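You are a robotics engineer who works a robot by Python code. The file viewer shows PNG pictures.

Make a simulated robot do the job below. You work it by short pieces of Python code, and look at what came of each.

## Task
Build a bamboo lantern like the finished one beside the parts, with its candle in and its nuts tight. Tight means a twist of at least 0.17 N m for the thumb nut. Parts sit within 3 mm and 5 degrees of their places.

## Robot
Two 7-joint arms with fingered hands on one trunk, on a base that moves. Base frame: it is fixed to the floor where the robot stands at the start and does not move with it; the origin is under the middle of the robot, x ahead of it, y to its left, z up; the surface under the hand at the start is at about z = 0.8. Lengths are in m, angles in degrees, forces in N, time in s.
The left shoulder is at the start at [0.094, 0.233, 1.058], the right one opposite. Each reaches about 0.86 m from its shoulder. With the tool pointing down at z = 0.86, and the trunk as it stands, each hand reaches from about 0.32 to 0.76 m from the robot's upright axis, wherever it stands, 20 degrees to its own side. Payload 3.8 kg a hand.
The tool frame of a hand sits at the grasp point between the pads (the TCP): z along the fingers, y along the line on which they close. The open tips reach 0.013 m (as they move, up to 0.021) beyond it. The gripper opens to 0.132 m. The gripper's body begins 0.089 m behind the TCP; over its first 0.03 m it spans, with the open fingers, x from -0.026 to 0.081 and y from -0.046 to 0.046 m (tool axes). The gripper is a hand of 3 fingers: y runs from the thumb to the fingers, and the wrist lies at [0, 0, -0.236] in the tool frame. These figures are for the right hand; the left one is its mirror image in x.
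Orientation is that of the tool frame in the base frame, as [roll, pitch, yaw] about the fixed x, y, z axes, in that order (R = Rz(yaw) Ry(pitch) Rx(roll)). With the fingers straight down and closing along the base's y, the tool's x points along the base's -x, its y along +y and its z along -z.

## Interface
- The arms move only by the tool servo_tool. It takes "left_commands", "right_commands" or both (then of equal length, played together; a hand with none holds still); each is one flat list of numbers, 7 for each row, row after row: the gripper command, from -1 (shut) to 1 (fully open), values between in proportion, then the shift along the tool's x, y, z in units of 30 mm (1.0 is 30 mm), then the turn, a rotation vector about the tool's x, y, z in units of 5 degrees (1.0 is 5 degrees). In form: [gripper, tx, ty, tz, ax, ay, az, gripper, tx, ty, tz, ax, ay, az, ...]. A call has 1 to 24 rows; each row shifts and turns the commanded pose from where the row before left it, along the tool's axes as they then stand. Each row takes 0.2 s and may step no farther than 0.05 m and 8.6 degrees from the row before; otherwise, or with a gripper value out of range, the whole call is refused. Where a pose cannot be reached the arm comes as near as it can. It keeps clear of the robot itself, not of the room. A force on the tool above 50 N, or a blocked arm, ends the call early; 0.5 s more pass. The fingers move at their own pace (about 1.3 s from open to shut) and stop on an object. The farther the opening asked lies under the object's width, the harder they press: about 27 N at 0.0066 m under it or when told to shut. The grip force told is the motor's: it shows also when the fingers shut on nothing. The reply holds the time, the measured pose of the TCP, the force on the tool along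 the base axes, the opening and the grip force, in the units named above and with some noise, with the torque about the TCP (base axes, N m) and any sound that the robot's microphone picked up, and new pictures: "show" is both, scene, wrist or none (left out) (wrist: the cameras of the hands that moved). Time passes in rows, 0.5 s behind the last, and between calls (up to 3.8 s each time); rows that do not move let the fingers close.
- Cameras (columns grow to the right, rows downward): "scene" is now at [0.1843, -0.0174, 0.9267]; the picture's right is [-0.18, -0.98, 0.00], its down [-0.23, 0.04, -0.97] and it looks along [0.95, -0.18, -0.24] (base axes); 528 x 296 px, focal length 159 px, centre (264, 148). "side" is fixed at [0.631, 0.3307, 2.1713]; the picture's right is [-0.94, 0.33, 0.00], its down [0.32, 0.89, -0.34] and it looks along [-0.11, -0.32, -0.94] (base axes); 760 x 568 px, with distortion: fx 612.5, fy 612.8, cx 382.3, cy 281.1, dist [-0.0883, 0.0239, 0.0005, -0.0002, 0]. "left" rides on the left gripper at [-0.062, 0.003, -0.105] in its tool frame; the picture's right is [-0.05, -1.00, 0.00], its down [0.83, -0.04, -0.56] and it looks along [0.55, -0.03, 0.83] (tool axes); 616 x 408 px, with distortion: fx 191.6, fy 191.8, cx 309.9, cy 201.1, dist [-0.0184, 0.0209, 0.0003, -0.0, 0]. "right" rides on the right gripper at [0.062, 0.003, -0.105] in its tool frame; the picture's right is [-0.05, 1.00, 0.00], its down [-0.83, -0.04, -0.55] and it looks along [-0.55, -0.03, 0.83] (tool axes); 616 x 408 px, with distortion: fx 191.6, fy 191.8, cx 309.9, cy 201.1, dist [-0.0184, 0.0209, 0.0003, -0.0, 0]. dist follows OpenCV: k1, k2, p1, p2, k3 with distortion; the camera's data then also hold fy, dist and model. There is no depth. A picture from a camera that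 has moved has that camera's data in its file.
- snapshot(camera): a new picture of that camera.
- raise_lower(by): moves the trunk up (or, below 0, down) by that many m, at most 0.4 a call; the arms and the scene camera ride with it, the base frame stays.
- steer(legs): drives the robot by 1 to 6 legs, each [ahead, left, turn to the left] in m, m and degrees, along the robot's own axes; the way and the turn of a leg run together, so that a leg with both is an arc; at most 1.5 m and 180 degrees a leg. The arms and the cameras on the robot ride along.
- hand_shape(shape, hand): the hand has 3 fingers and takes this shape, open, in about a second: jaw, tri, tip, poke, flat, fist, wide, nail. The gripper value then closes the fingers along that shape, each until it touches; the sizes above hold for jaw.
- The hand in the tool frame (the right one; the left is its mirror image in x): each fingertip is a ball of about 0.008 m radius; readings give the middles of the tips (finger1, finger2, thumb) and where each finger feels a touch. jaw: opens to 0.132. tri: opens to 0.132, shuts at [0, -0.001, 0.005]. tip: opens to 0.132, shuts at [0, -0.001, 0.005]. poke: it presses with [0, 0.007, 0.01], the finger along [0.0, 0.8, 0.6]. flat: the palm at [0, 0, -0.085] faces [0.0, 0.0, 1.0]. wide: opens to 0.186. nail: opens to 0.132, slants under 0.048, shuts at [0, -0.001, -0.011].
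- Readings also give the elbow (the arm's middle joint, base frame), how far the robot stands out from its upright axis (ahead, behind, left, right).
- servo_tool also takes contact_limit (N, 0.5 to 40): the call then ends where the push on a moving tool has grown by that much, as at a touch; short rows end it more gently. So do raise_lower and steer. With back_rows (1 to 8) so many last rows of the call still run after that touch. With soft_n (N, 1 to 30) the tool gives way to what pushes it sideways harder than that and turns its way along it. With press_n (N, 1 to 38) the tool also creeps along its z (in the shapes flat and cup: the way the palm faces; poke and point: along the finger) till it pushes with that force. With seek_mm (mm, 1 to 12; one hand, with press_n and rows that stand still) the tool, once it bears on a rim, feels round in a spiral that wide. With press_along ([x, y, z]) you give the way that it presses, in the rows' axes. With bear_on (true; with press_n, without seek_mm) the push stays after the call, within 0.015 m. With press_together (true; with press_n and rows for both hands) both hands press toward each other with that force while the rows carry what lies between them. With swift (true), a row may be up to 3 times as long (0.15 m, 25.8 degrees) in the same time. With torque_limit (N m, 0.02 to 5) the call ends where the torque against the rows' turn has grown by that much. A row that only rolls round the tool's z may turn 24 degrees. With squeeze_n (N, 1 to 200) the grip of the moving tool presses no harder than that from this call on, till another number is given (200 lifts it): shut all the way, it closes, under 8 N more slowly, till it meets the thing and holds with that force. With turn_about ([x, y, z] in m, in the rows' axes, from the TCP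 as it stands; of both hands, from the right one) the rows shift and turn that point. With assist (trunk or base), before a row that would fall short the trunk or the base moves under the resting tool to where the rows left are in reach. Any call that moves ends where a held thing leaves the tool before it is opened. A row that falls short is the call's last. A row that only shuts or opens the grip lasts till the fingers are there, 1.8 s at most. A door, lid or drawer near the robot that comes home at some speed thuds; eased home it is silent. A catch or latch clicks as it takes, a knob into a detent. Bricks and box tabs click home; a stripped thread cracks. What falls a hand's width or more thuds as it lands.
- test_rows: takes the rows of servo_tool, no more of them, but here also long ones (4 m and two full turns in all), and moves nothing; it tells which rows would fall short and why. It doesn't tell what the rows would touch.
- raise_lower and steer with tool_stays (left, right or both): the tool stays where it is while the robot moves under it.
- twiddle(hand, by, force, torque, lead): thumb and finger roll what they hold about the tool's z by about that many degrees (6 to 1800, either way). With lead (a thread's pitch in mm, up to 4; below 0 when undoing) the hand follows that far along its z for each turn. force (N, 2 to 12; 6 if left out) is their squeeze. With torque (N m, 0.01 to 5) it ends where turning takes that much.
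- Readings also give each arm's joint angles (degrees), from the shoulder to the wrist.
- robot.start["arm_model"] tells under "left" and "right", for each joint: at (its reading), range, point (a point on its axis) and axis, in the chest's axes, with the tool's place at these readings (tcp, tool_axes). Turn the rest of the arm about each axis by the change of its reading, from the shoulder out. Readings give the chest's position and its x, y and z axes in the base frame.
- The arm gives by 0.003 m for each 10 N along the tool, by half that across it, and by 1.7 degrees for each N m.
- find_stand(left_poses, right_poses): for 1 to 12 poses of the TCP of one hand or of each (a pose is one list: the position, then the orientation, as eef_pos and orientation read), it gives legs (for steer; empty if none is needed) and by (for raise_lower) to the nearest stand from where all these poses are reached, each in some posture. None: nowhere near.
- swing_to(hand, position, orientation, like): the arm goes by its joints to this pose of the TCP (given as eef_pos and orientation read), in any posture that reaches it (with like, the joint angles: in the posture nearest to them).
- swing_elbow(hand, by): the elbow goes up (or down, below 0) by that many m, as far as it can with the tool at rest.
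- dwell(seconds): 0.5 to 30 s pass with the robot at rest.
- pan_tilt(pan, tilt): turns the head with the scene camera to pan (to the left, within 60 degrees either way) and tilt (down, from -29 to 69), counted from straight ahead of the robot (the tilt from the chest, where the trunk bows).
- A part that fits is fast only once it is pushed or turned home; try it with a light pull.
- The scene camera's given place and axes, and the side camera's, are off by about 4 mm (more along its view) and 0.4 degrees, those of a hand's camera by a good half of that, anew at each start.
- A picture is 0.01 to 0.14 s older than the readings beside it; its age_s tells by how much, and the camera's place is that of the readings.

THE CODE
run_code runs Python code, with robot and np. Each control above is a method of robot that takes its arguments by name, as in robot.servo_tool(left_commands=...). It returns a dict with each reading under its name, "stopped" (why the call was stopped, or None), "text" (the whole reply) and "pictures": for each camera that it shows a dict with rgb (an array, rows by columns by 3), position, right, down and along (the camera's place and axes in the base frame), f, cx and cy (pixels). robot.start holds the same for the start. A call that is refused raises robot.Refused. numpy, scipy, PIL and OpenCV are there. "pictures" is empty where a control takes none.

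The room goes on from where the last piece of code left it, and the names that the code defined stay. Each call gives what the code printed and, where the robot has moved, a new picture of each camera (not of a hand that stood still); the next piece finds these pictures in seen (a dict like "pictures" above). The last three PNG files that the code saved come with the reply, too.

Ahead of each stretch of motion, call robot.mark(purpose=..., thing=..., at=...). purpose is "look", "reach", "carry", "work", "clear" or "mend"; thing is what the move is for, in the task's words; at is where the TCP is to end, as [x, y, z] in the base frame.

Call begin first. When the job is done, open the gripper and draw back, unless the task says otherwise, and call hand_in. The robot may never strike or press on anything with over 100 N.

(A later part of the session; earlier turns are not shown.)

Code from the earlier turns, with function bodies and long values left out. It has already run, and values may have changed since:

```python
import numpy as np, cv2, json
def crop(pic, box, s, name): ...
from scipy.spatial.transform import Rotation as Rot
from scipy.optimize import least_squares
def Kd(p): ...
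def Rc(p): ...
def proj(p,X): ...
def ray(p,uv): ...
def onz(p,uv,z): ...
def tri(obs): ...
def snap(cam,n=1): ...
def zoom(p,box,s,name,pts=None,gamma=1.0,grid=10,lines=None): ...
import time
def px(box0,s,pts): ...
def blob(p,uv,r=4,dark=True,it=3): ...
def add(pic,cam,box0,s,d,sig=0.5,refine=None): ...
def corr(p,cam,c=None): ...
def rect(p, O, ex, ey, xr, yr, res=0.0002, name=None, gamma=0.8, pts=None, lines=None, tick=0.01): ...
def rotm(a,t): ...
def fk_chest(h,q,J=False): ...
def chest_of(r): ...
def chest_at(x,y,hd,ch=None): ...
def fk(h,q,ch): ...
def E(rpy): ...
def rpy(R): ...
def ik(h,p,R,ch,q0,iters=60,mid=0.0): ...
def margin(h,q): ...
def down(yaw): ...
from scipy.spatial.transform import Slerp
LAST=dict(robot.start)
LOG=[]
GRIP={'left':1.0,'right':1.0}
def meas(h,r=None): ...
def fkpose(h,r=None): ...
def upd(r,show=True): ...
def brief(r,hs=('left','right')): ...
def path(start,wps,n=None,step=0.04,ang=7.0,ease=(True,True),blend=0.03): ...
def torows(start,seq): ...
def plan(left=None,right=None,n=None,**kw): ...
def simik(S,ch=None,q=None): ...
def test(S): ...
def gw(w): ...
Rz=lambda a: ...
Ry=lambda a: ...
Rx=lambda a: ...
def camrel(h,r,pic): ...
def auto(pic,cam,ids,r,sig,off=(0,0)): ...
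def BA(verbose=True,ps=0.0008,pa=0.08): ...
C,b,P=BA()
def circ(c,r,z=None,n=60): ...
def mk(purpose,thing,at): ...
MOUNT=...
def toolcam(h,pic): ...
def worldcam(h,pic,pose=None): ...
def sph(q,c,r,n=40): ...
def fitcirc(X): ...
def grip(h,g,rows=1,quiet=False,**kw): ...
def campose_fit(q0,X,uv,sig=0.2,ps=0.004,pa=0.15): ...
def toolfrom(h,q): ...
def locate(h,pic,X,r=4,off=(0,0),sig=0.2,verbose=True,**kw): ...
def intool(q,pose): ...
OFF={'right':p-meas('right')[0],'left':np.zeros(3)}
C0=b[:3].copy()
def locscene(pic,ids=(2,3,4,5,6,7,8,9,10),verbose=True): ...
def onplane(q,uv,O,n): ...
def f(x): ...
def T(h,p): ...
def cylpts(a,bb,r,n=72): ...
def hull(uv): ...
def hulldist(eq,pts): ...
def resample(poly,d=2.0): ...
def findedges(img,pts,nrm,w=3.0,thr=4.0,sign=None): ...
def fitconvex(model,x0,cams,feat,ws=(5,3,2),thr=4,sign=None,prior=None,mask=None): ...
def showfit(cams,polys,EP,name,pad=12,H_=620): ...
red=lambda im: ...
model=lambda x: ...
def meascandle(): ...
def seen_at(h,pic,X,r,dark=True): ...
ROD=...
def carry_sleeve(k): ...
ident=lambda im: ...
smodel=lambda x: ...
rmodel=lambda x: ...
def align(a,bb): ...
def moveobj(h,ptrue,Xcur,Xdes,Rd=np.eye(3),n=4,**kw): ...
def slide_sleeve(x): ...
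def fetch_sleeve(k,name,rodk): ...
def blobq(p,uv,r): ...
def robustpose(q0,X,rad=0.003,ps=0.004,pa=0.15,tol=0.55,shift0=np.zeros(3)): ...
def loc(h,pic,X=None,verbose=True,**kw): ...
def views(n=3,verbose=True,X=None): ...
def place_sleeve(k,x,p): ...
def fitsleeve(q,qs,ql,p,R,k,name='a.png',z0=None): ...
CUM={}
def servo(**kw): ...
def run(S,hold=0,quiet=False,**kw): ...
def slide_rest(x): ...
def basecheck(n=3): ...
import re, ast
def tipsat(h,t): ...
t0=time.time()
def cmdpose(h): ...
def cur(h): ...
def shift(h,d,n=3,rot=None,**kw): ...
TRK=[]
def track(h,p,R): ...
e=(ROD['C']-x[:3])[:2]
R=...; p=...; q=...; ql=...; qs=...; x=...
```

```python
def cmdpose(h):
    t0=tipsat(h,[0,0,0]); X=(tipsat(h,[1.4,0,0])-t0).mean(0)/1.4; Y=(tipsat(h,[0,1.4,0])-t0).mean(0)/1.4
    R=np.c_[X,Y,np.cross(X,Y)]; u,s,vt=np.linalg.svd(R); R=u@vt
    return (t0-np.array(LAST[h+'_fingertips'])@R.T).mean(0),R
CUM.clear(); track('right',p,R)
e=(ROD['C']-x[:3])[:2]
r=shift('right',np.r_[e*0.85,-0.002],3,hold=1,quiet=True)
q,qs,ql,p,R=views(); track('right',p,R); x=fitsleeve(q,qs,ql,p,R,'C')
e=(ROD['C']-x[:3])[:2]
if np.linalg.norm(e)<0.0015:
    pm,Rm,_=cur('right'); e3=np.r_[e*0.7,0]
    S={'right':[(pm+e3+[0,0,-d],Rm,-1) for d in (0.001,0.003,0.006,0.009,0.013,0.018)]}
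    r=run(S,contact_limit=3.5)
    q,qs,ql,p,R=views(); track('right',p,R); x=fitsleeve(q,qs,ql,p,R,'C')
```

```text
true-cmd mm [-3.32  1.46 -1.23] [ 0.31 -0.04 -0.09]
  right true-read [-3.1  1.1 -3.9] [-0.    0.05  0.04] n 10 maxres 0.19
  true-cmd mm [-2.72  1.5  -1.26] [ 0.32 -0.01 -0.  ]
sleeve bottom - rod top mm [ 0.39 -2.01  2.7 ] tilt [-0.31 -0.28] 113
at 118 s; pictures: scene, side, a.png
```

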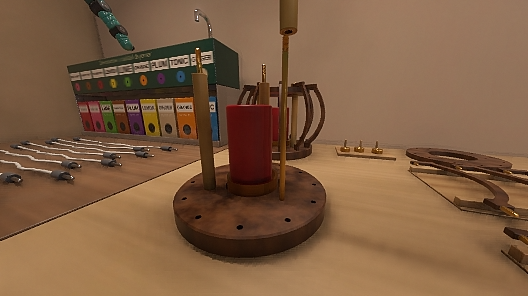

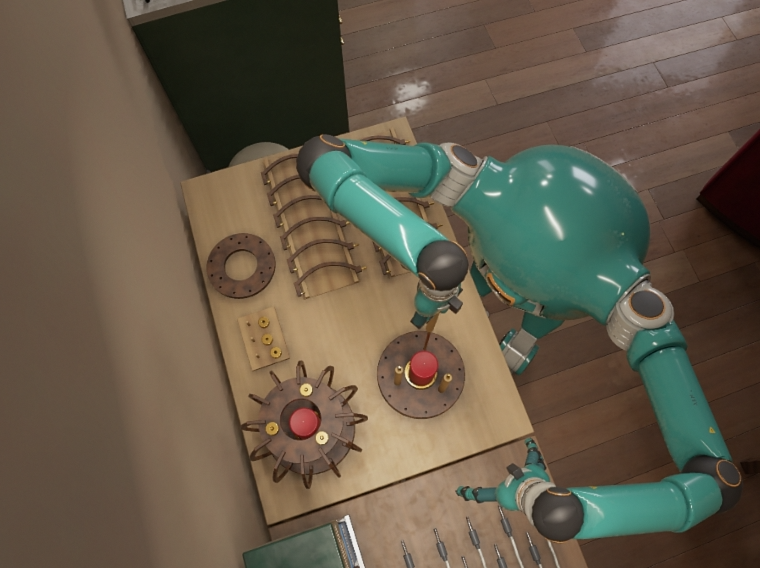

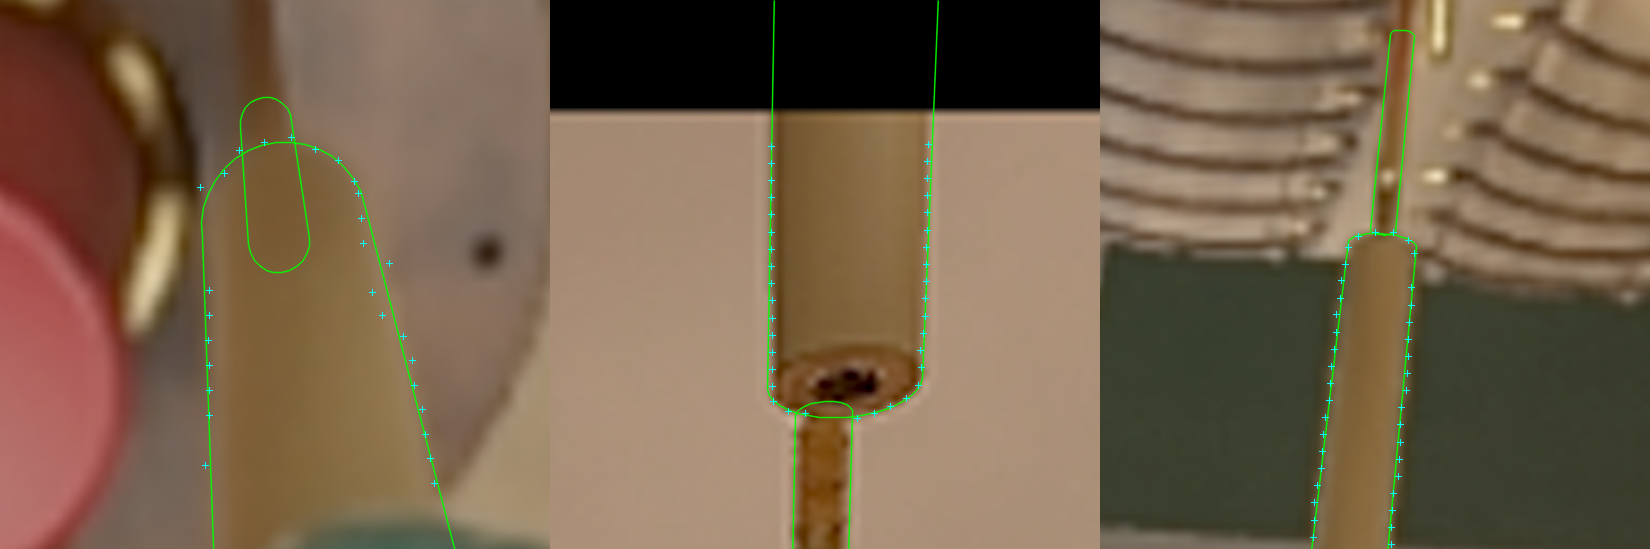

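```python
print(LOG[-2]['right_fingertips'],LOG[-1]['right_fingertips'])
q,qs,ql,p,R=views(); x=fitsleeve(q,qs,ql,p,R,'C')
e=(ROD['C']-x[:3])[:2]
r=shift('right',np.r_[e*0.9,-0.0005],2,hold=1,quiet=True); print(r['right_fingertips'])
q,qs,ql,p,R=views(); track('right',p,R); x=fitsleeve(q,qs,ql,p,R,'C')
e=(ROD['C']-x[:3])[:2]
if np.linalg.norm(e)<0.0015:
    pm,Rm,_=cur('right'); e3=np.r_[e*0.7,0]
    S={'right':[(pm+e3+[0,0,-d],Rm,-1) for d in (0.001,0.003,0.006,0.009,0.013,0.018)]}
    r=run(S,contact_limit=3.5)
    q,qs,ql,p,R=views(); track('right',p,R); x=fitsleeve(q,qs,ql,p,R,'C')
```

```text
[[0.0119, 0.0045, 0.005], [-0.0123, 0.0146, 0.0046], [-0.0001, -0.0107, 0.0042]] [[0.0127, 0.0047, 0.0032], [-0.0123, 0.0146, 0.0046], [-0.0001, -0.0107, 0.0042]]
  right true-read [-3.1  1.1 -3.8] [-0.    0.05  0.04] n 10 maxres 0.19
sleeve bottom - rod top mm [ 0.37 -1.99  2.66] tilt [-0.28 -0.38] 113
[[0.0127, 0.0047, 0.0032], [-0.0123, 0.0146, 0.0046], [-0.0001, -0.0107, 0.0042]]
  right true-read [-4.1  0.1 -2.6] [-0.01  0.03  0.07] n 10 maxres 0.23
  true-cmd mm [-3.19  1.66 -1.22] [ 0.31 -0.03 -0.07]
sleeve bottom - rod top mm [-1.92  0.    1.89] tilt [ 0.44 -0.61] 110
at 118 s; pictures: scene, side, a.png
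```

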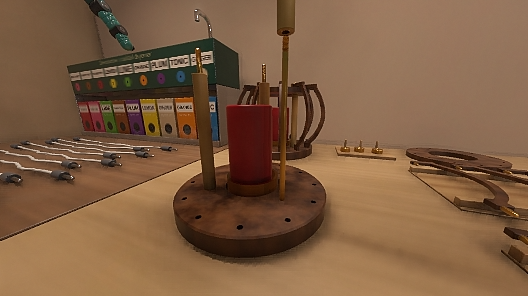

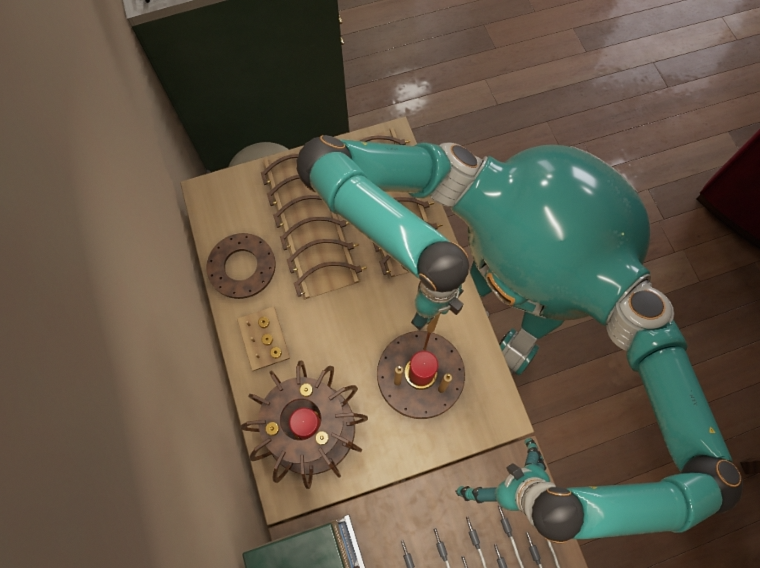

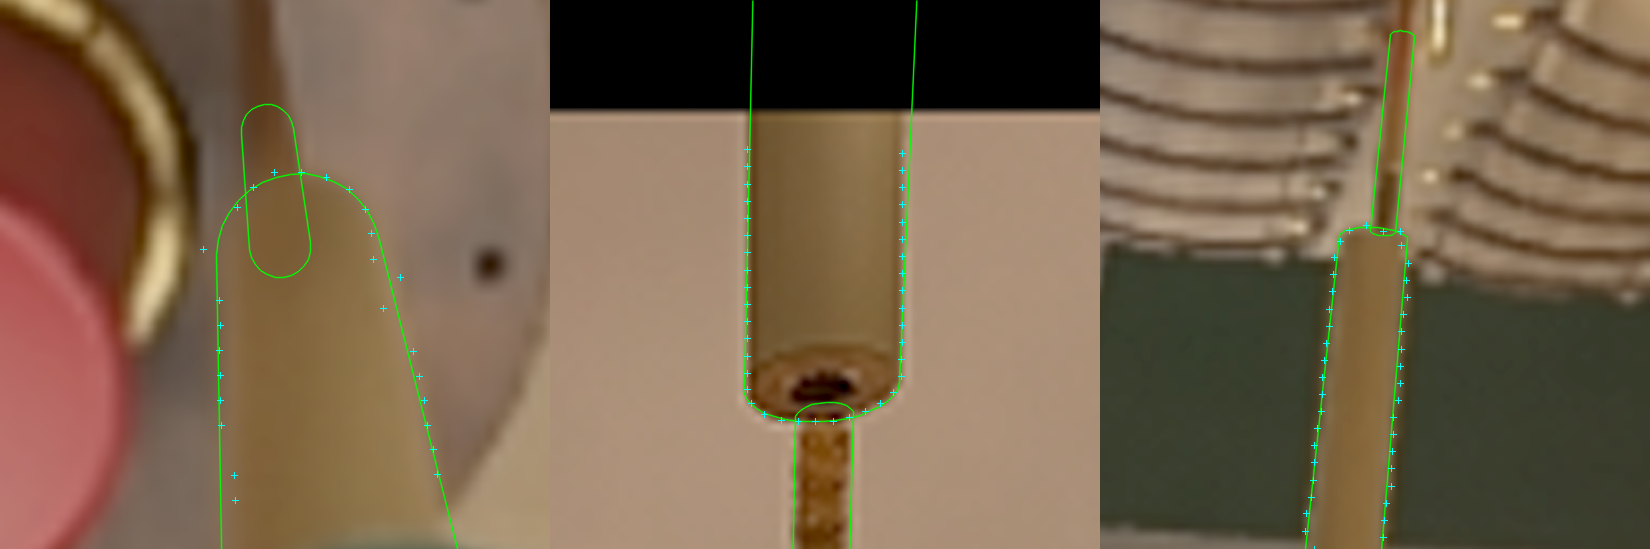

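```python
pm,Rm,_=cur('right'); e3=np.r_[e,0]
S={'right':[(pm+e3+[0,0,-d],Rm,-1) for d in (0.0003,0.003,0.006,0.010,0.014,0.018)]}
r=run(S,contact_limit=3.5)
q,qs,ql,p,R=views(); track('right',p,R); x=fitsleeve(q,qs,ql,p,R,'C')
```

```text
t 120.1 stopped: None
  right [0.4457, 0.0663, 1.1052] [178.0, -0.1, -62.1] F [-0.6, 0.0, -0.3] T [0.03, -0.01, 0.0] w 0.0039 g 6.8 q [153.7, 60.5, -75.1, 106.5, -46.4, 101.9, 87.9]
  | right_touch: [[0.0038, 0.0041, 0.0041], [-0.0089, 0.0089, 0.005], [-0.0029, -0.0056, 0.0037]]
  | right joints allow a turn about the tool's z of: [90.0, -270.0]
  right true-read [-3.5  0.9 -2.4] [0.04 0.03 0.1 ] n 11 maxres 0.29
  true-cmd mm [-2.43  1.21 -2.23] [ 0.35 -0.03 -0.05]
sleeve bottom - rod top mm [  0.85   0.28 -17.07] tilt [0.18 0.55] 136
at 120 s; pictures: scene, right, side, a.png
```

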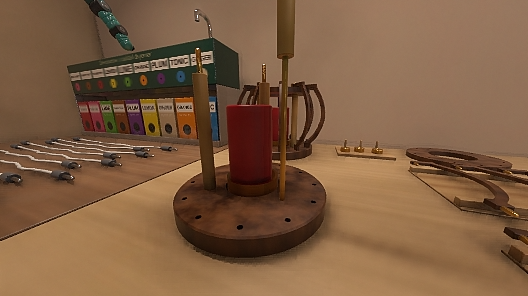

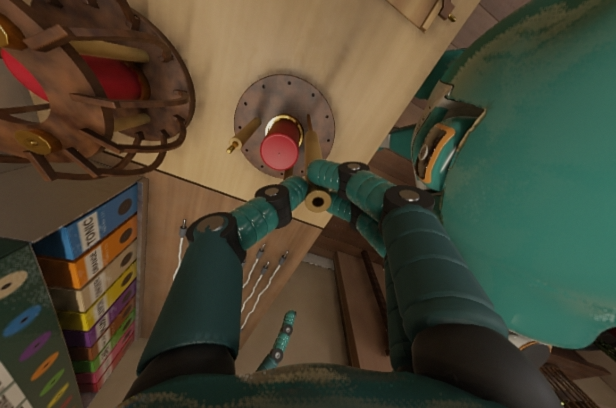

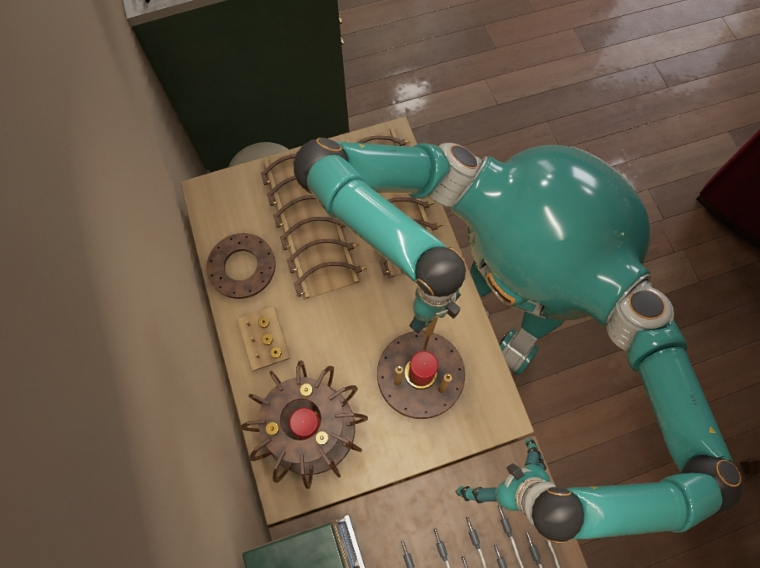

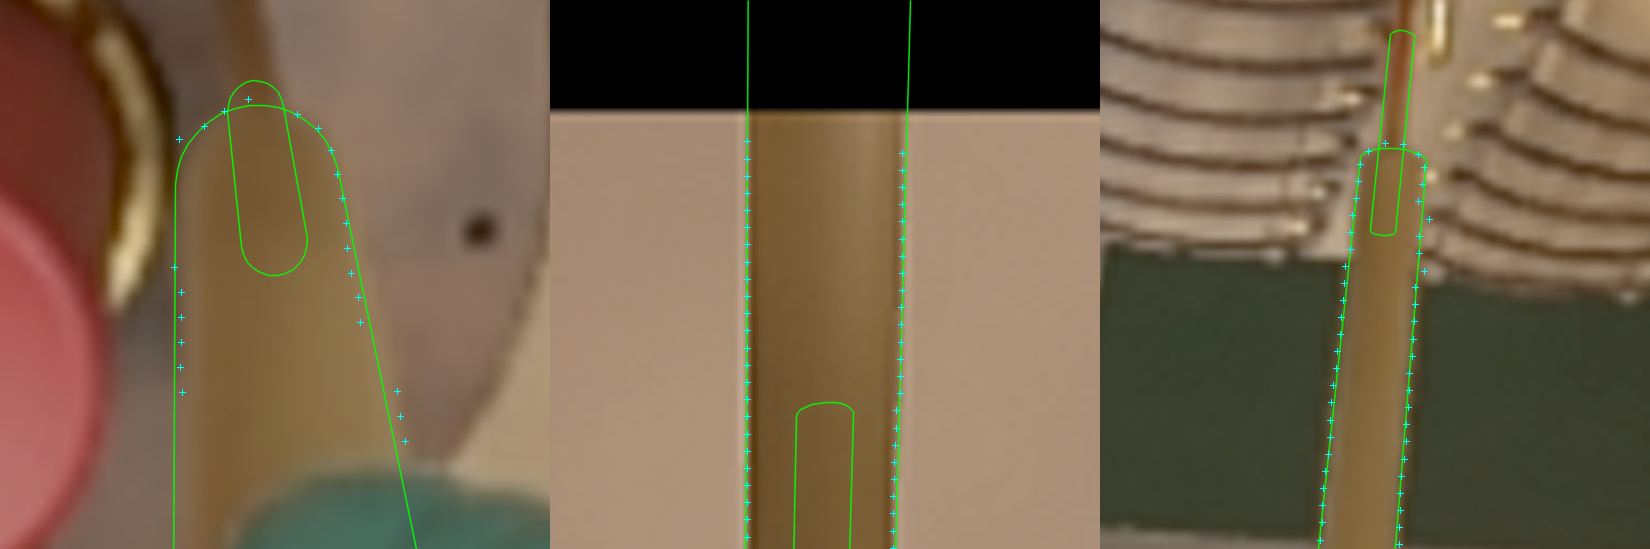

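```python
top=x[:2]+0.14*x[3:5]; c=np.r_[ROD['C'][:2]-top,0]; print(c)
pm,Rm,_=cur('right'); D=x[2]-C0[2]
ds=np.r_[0.004,0.012,np.linspace(0.012,D-0.008,12)[1:]]
r=run({'right':[(pm+c*min(1,d/0.03)+[0,0,-d],Rm,-1) for d in ds]},quiet=True)
r=shift('right',[0,0,-0.009],4,contact_limit=3.5)
zoom(snap('scene',3),(165,25,340,265),4,'a.png',gamma=0.7)
```

```text
[-0.0013 -0.0016  0.    ]
t 124.3 stopped: None
  right [0.4424, 0.0637, 0.9561] [178.0, -0.1, -62.0] F [0.7, -0.3, -0.4] T [0.01, 0.0, -0.02] w 0.0043 g 6.3 q [140.5, 61.4, -81.4, 125.2, -61.0, 84.6, 94.7]
  | right_touch: [[0.0042, 0.0027, 0.0037], [-0.0096, 0.0093, 0.0045], [-0.0035, -0.0051, 0.0036]]
  | right joints allow a turn about the tool's z of: [90.0, -280.0]
at 124 s; pictures: scene, right, side, a.png
```

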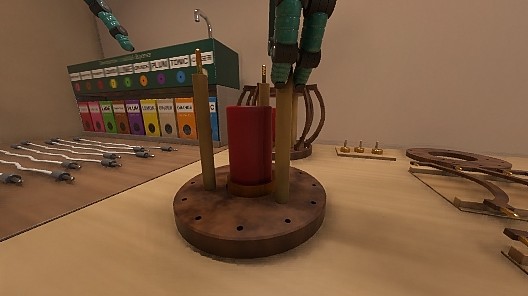

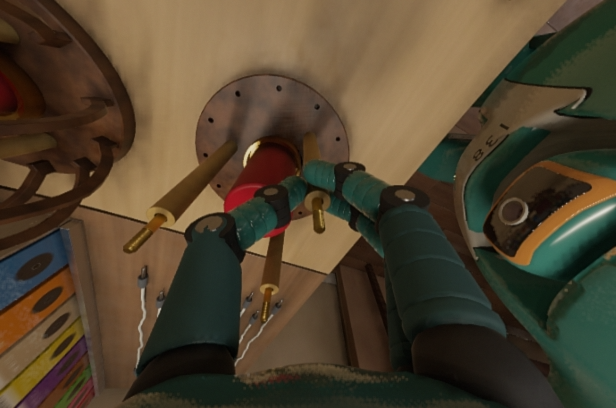

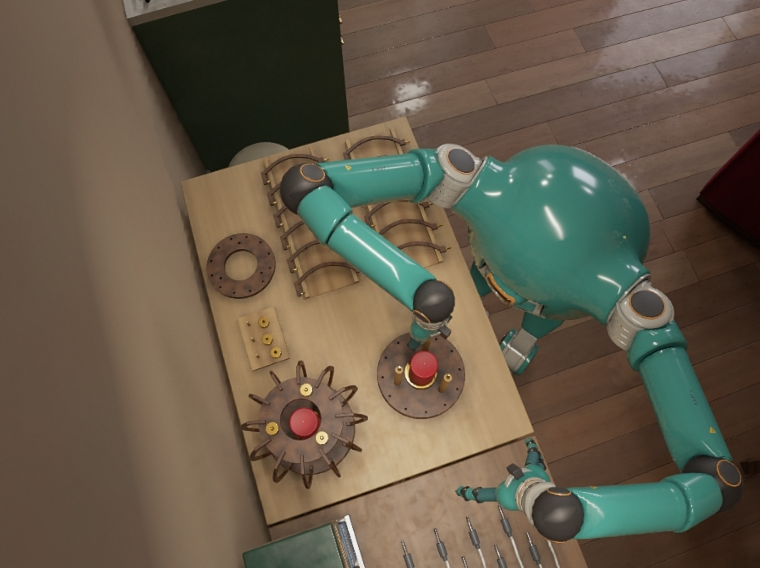

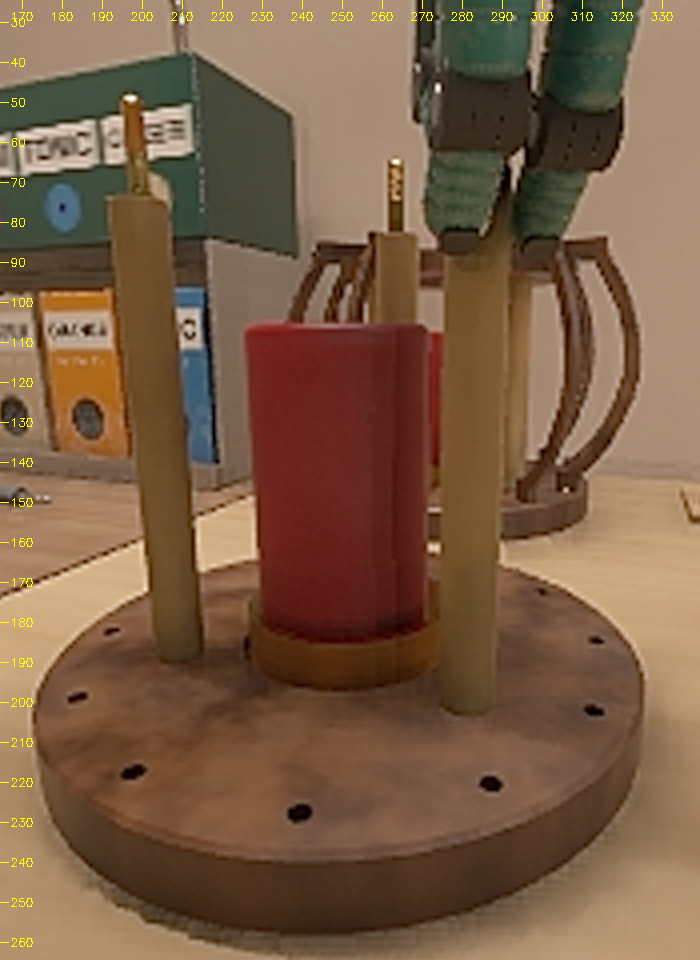

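```python
OFFC={'right':np.array([-0.0028,0.0014,-0.0018])}
def T(h,p): return np.array(p,float)-OFFC[h]
p,R,_=cur('right'); mk('clear','third sleeve',p+[0,0,0.07])
grip('right',gw(0.03),quiet=True)
RC_=np.array([0.7761,-0.2765,0.8135]); mk('reach','top ring',RC_)
S=plan(right=[(np.r_[p[:2],1.035],down(296),gw(0.035)),(T('right',[0.66,-0.16,1.0]),down(232),gw(0.1)),(T('right',RC_+[0,0,0.06]),down(180),1)],step=0.032,blend=0.035); t=test(S)
r=run(S,hold=1)
r=upd(robot.hand_shape(shape='wide',hand='right'),False); brief(r,['right']); print(r['right_fingertips']); GRIP['right']=1.0
W=snap('right',3); q=worldcam('right',W,(meas('right')[0]+OFF['right'],meas('right')[1]))
zoom(q,(130,20,490,280),4,'a.png',proj(q,[P[k] for k in P if k[0]=='g']),gamma=0.7)
```

```text
test: every row is in reach
right fingertips at the last pose, as now bent (base frame): [[0.767, -0.256, 0.871], [0.791, -0.255, 0.871], [0.778, -0.302, 0.872]]
t 130.4 stopped: None
  right [0.7784, -0.2761, 0.8741] [179.9, -0.1, 179.9] F [-0.8, 0.0, 0.5] T [0.02, 0.0, 0.02] w 0.1319 g 0.1 q [117.5, 106.4, -93.9, 88.7, -74.7, 83.8, 126.3]
  | right joints allow a turn about the tool's z of: [40.0, -290.0]
t 131.3 stopped: None
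  right [0.7783, -0.2756, 0.8741] [179.9, 0.0, -180.0] F [-0.9, 0.9, -0.3] T [-0.02, 0.0, -0.03] w 0.1854 g 0.1 q [117.5, 106.4, -93.8, 88.8, -74.7, 83.8, 126.3]
[[0.0123, 0.1024, -0.012], [-0.0124, 0.1021, -0.0116], [0.0001, -0.1008, -0.0152]]
at 131 s; pictures: scene, right, side, a.png
```

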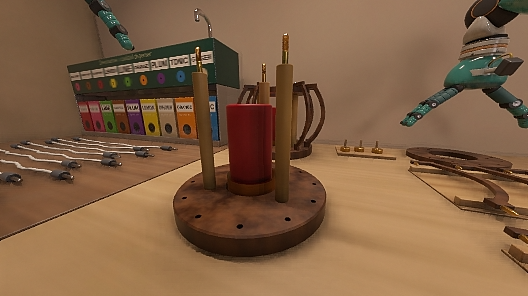

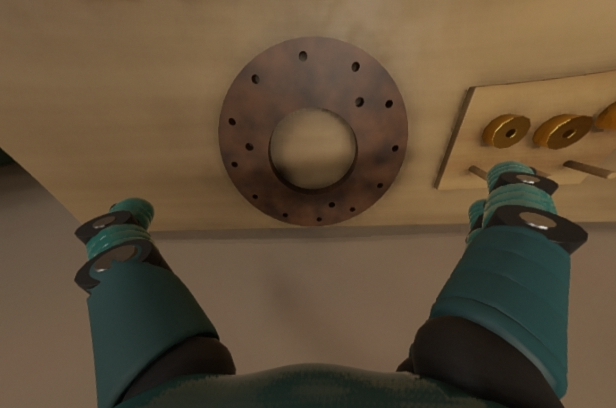

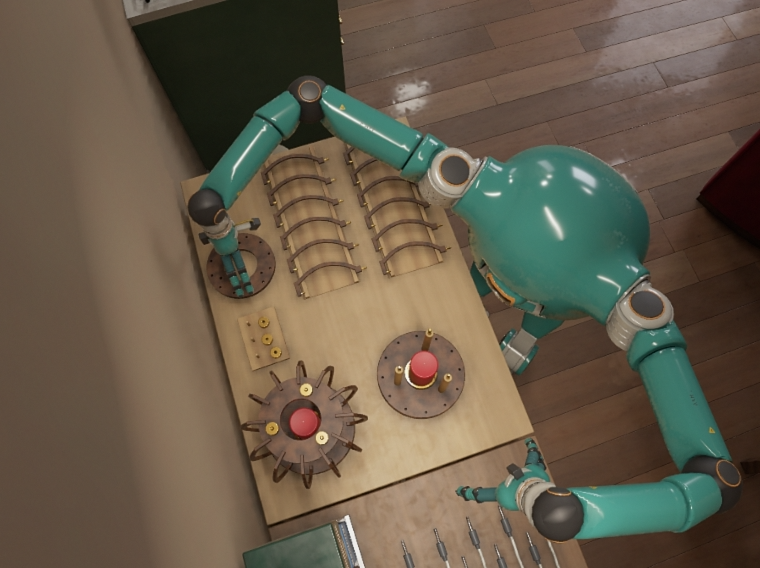

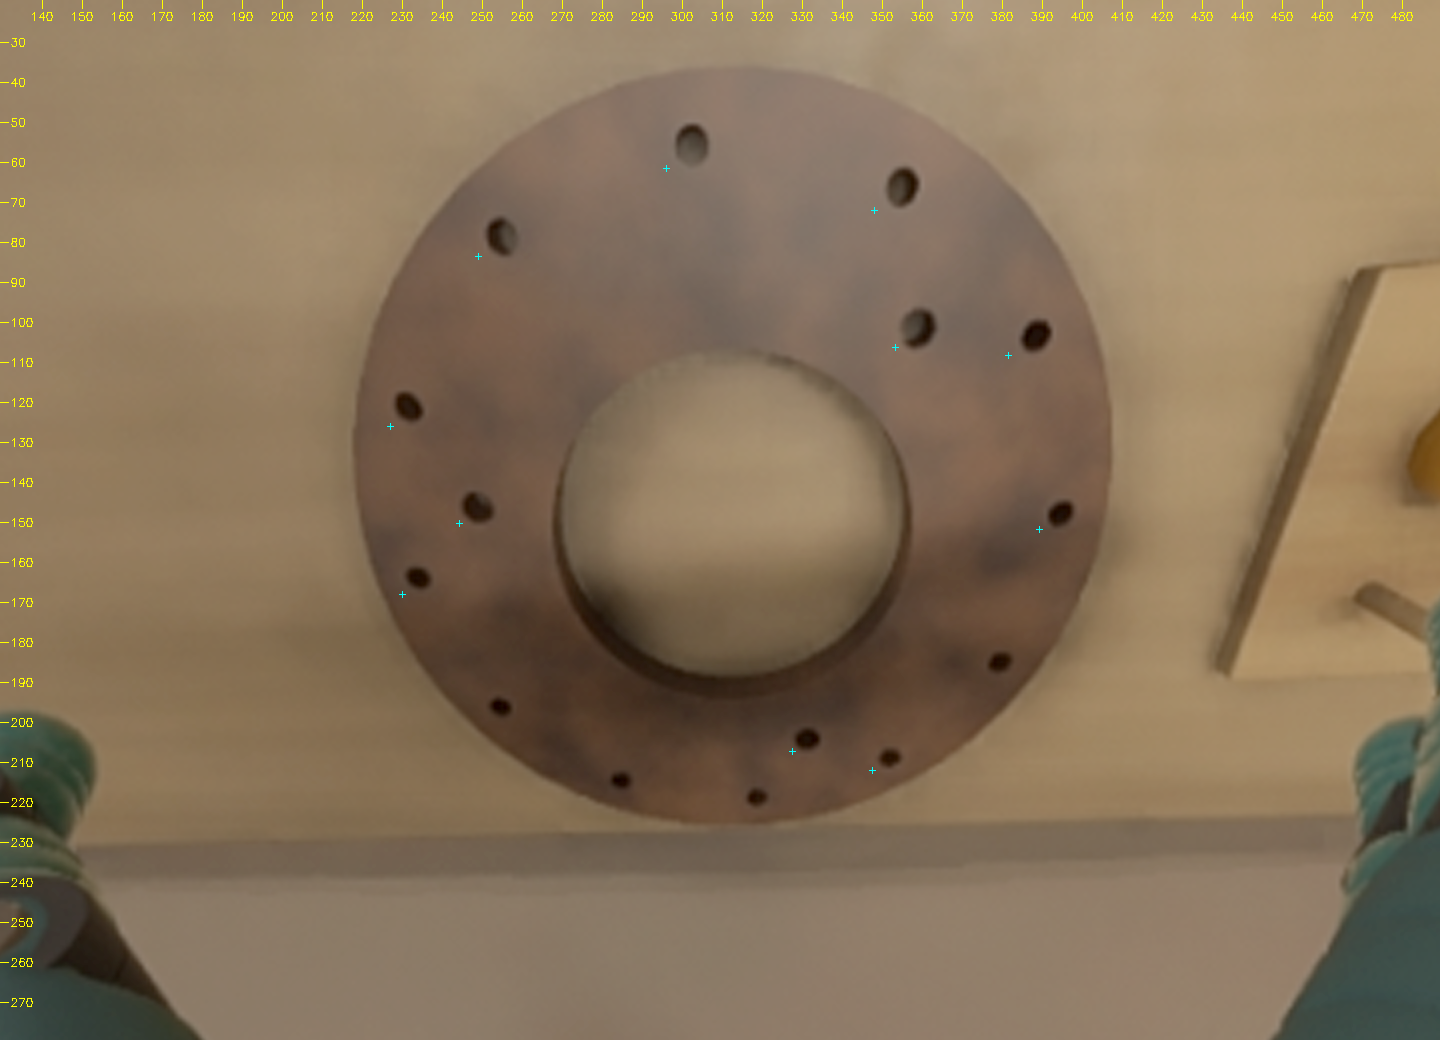

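```python
dM=np.array([-0.0033,-0.0008,0.0020])
MOUNT['right']=(MOUNT['right'][0]+dM,MOUNT['right'][1])
OFF['right']=OFF['right']-down(296)@dM; OFFC['right']=OFFC['right']-down(296)@dM; print(OFF,OFFC)
RH=np.array([[0.072*np.cos(a),0.072*np.sin(a),0] for a in np.radians(15+30*np.arange(12))]+[[0.056*np.cos(a),0.056*np.sin(a),0] for a in np.radians([0,120,240])])
def ellfit(pic,u0,r0):
    """centre of a hole from its outline (robust to a lit floor in the hole)"""
    img=pic['rgb'].astype(float).mean(2); u=np.array(u0,float); r=r0
    t=np.linspace(0,2*np.pi,24,endpoint=False); nr=np.c_[np.cos(t),np.sin(t)]
    for it in range(3):
        e,ok=findedges(img,u+r*nr,nr,max(1.5,0.6*r0) if it==0 else max(1.5,0.45*r0),1.5,1)
        if ok.sum()<10: return u,0
        (cx,cy),(a,bb),an=cv2.fitEllipse(e[ok].astype(np.float32)); u=np.array([cx,cy]); r=(a+bb)/4
        if not(0.4*r0<r<2*r0): return np.array(u0,float),0
    return u,r
def fitring(q,x0,ids=range(15),tilt=True,verbose=True,zprior=None):
    x=np.array(x0,float); ids=np.array(list(ids))
    def pts(x): return RH@(Rot.from_rotvec([x[4],x[5],0]).as_matrix()@Rz(np.degrees(x[3]))).T+x[:3]
    for it in range(3):
        X=pts(x)[ids]; U=proj(q,X); dep=(X-q['position'])@q['along']; rs=q['f']*0.003/dep
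        if it==0: U=np.array([blob(q,u,r+3,it=6) for u,r in zip(U,rs)])
        E_=[ellfit(q,u,r) for u,r in zip(U,rs)]; ok=np.array([e[1]>0 for e in E_]); UV=np.array([e[0] for e in E_])
        f=lambda x:np.r_[((proj(q,pts(x)[ids])-UV)[ok]/0.15).ravel(),x[4:]/(0.1 if tilt else 1e-4)]
        s=least_squares(f,x,x_scale=1e-3,loss='cauchy'); x=s.x
    res=np.linalg.norm(proj(q,pts(x)[ids])-UV,axis=1)
    if verbose: print('  ring',x[:3].round(4),'yaw',np.degrees(x[3]).round(2),'tilt',np.degrees(x[4:]).round(2),'res',res.round(2)*ok)
    return x,pts(x),np.array([e[1] for e in E_])*dep/q['f']
q=worldcam('right',W)
xr,XR,rad=fitring(q,[0.7745,-0.2725,0.8135,np.radians(18),0,0]); print((rad*2e3).round(1))
xr,XR,rad=fitring(q,xr,tilt=False)
zoom(q,(200,20,430,240),5,'a.png',proj(q,XR),lines=[proj(q,circ(xr[:3],0.082)),proj(q,circ(xr[:3],0.04)),proj(q,circ(xr[:3]-[0,0,0.01],0.04))],gamma=0.6)
zoom(snap('scene',3),(390,60,528,180),9,'b.png',gamma=0.7)
```

```text
{'right': array([-0.0024, -0.0018, -0.0004]), 'left': array([-0.0017, -0.0025, -0.0002])} {'right': array([-0.0021, -0.0019,  0.0002])}
  ring [ 0.7794 -0.2747  0.8127] yaw 17.88 tilt [-0.09  0.05] res [0.02 0.03 0.03 0.13 0.07 0.18 0.09 0.02 0.07 0.06 0.13 0.08 0.03 0.14 0.07]
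[5.  5.1 5.3 5.8 6.2 6.5 6.2 5.6 5.1 4.7 4.7 4.9 5.9 7.1 6.6]
  ring [ 0.7794 -0.2747  0.8127] yaw 17.9 tilt [-0.  0.] res [0.05 0.02 0.04 0.13 0.12 0.13 0.1  0.04 0.08 0.09 0.13 0.09 0.06 0.13 0.09]
at 131 s; pictures: a.png, b.png
```

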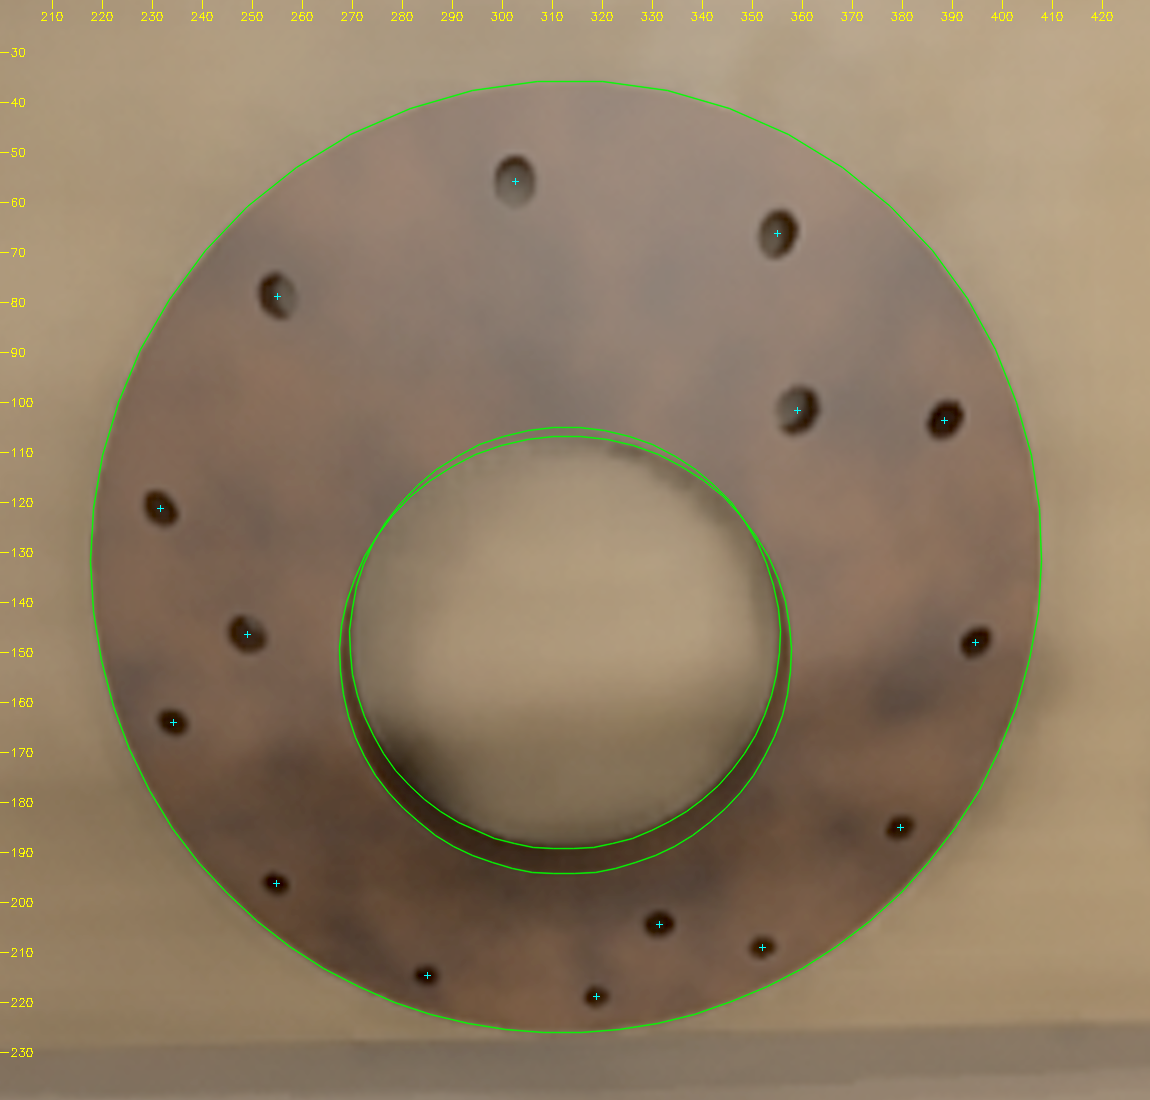

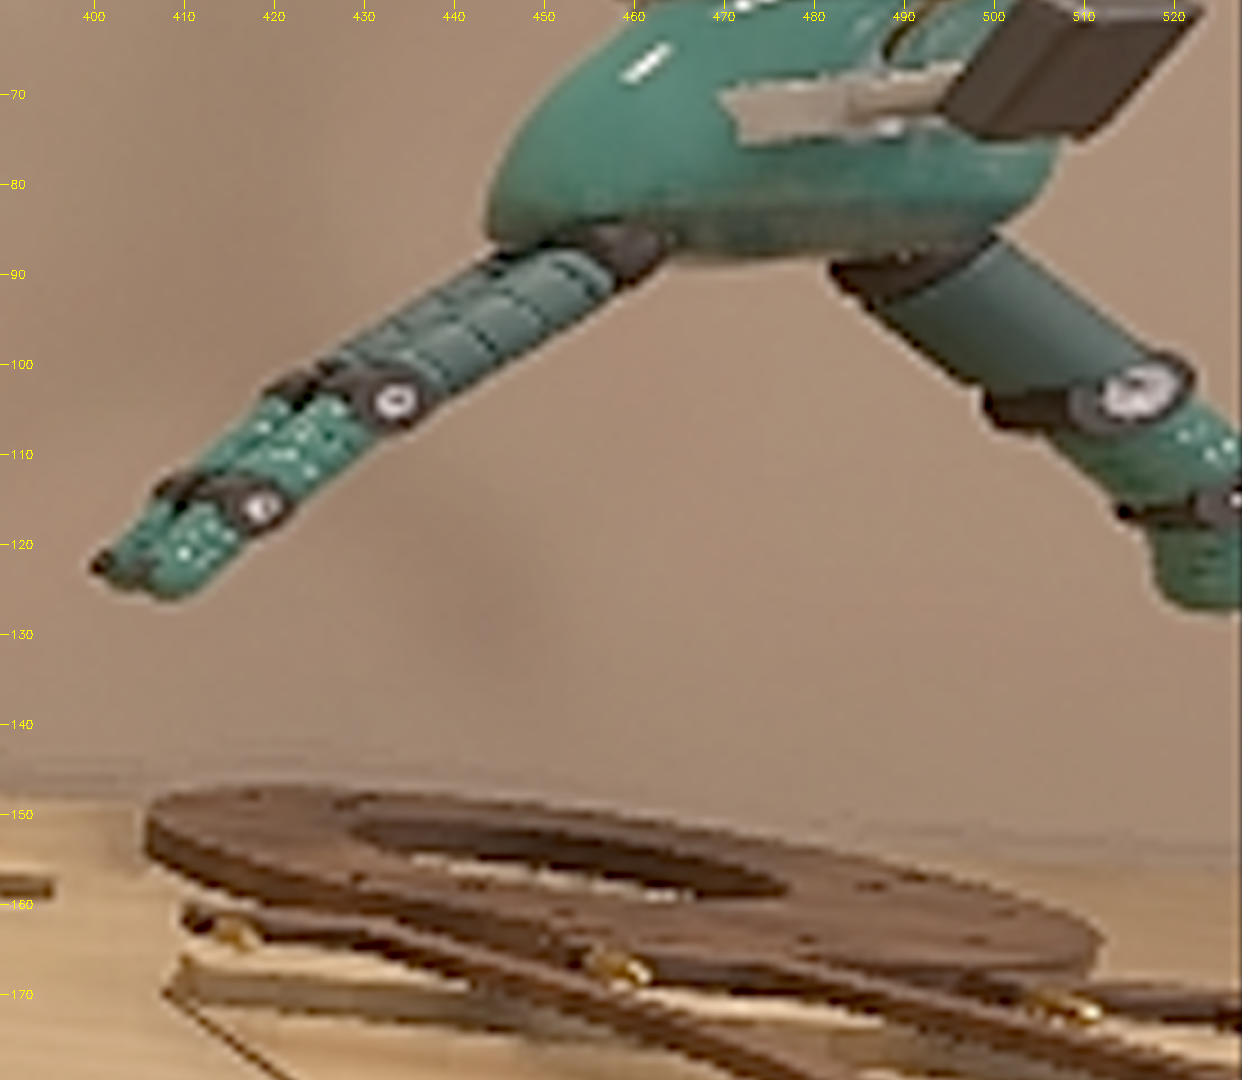

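```python
r=upd(robot.hand_shape(shape='nail',hand='right'),False); print(r['right_fingertips'],r['right_gripper_width']); GRIP['right']=1.0
G=np.r_[xr[0],xr[1]+0.0606,0.84]; mk('reach','top ring',[G[0],G[1],0.81])
S=plan(right=[(G,down(180),gw(0.048))],step=0.014); r=run(S,hold=2); print(r['right_fingertips'])
W=snap('right',3); q=worldcam('right',W); zoom(q,(130,40,490,300),4,'a.png',gamma=0.6)
zoom(snap('scene',4),(400,80,500,170),12,'b.png',gamma=0.7)
```

```text
[[0.0118, 0.0751, 0.0044], [-0.0117, 0.075, 0.0049], [0.0003, -0.0764, 0.0043]] 0.132
t 134.7 stopped: None
  right [0.7784, -0.2145, 0.8401] [179.9, 0.0, -180.0] F [0.3, -0.1, 0.1] T [-0.01, -0.02, 0.01] w 0.0491 g 0.0 q [114.7, 99.2, -93.8, 90.7, -75.7, 78.8, 134.6]
  | left_mean force: [-0.17, -0.32, -0.03]
  | right_mean force: [0.24, -0.3, -0.1]
  | right joints allow a turn about the tool's z of: [30.0, -300.0]
[[0.0124, 0.0311, -0.0109], [-0.012, 0.0307, -0.0112], [0.0, -0.034, -0.0087]]
at 135 s; pictures: scene, right, side, a.png, b.png
```

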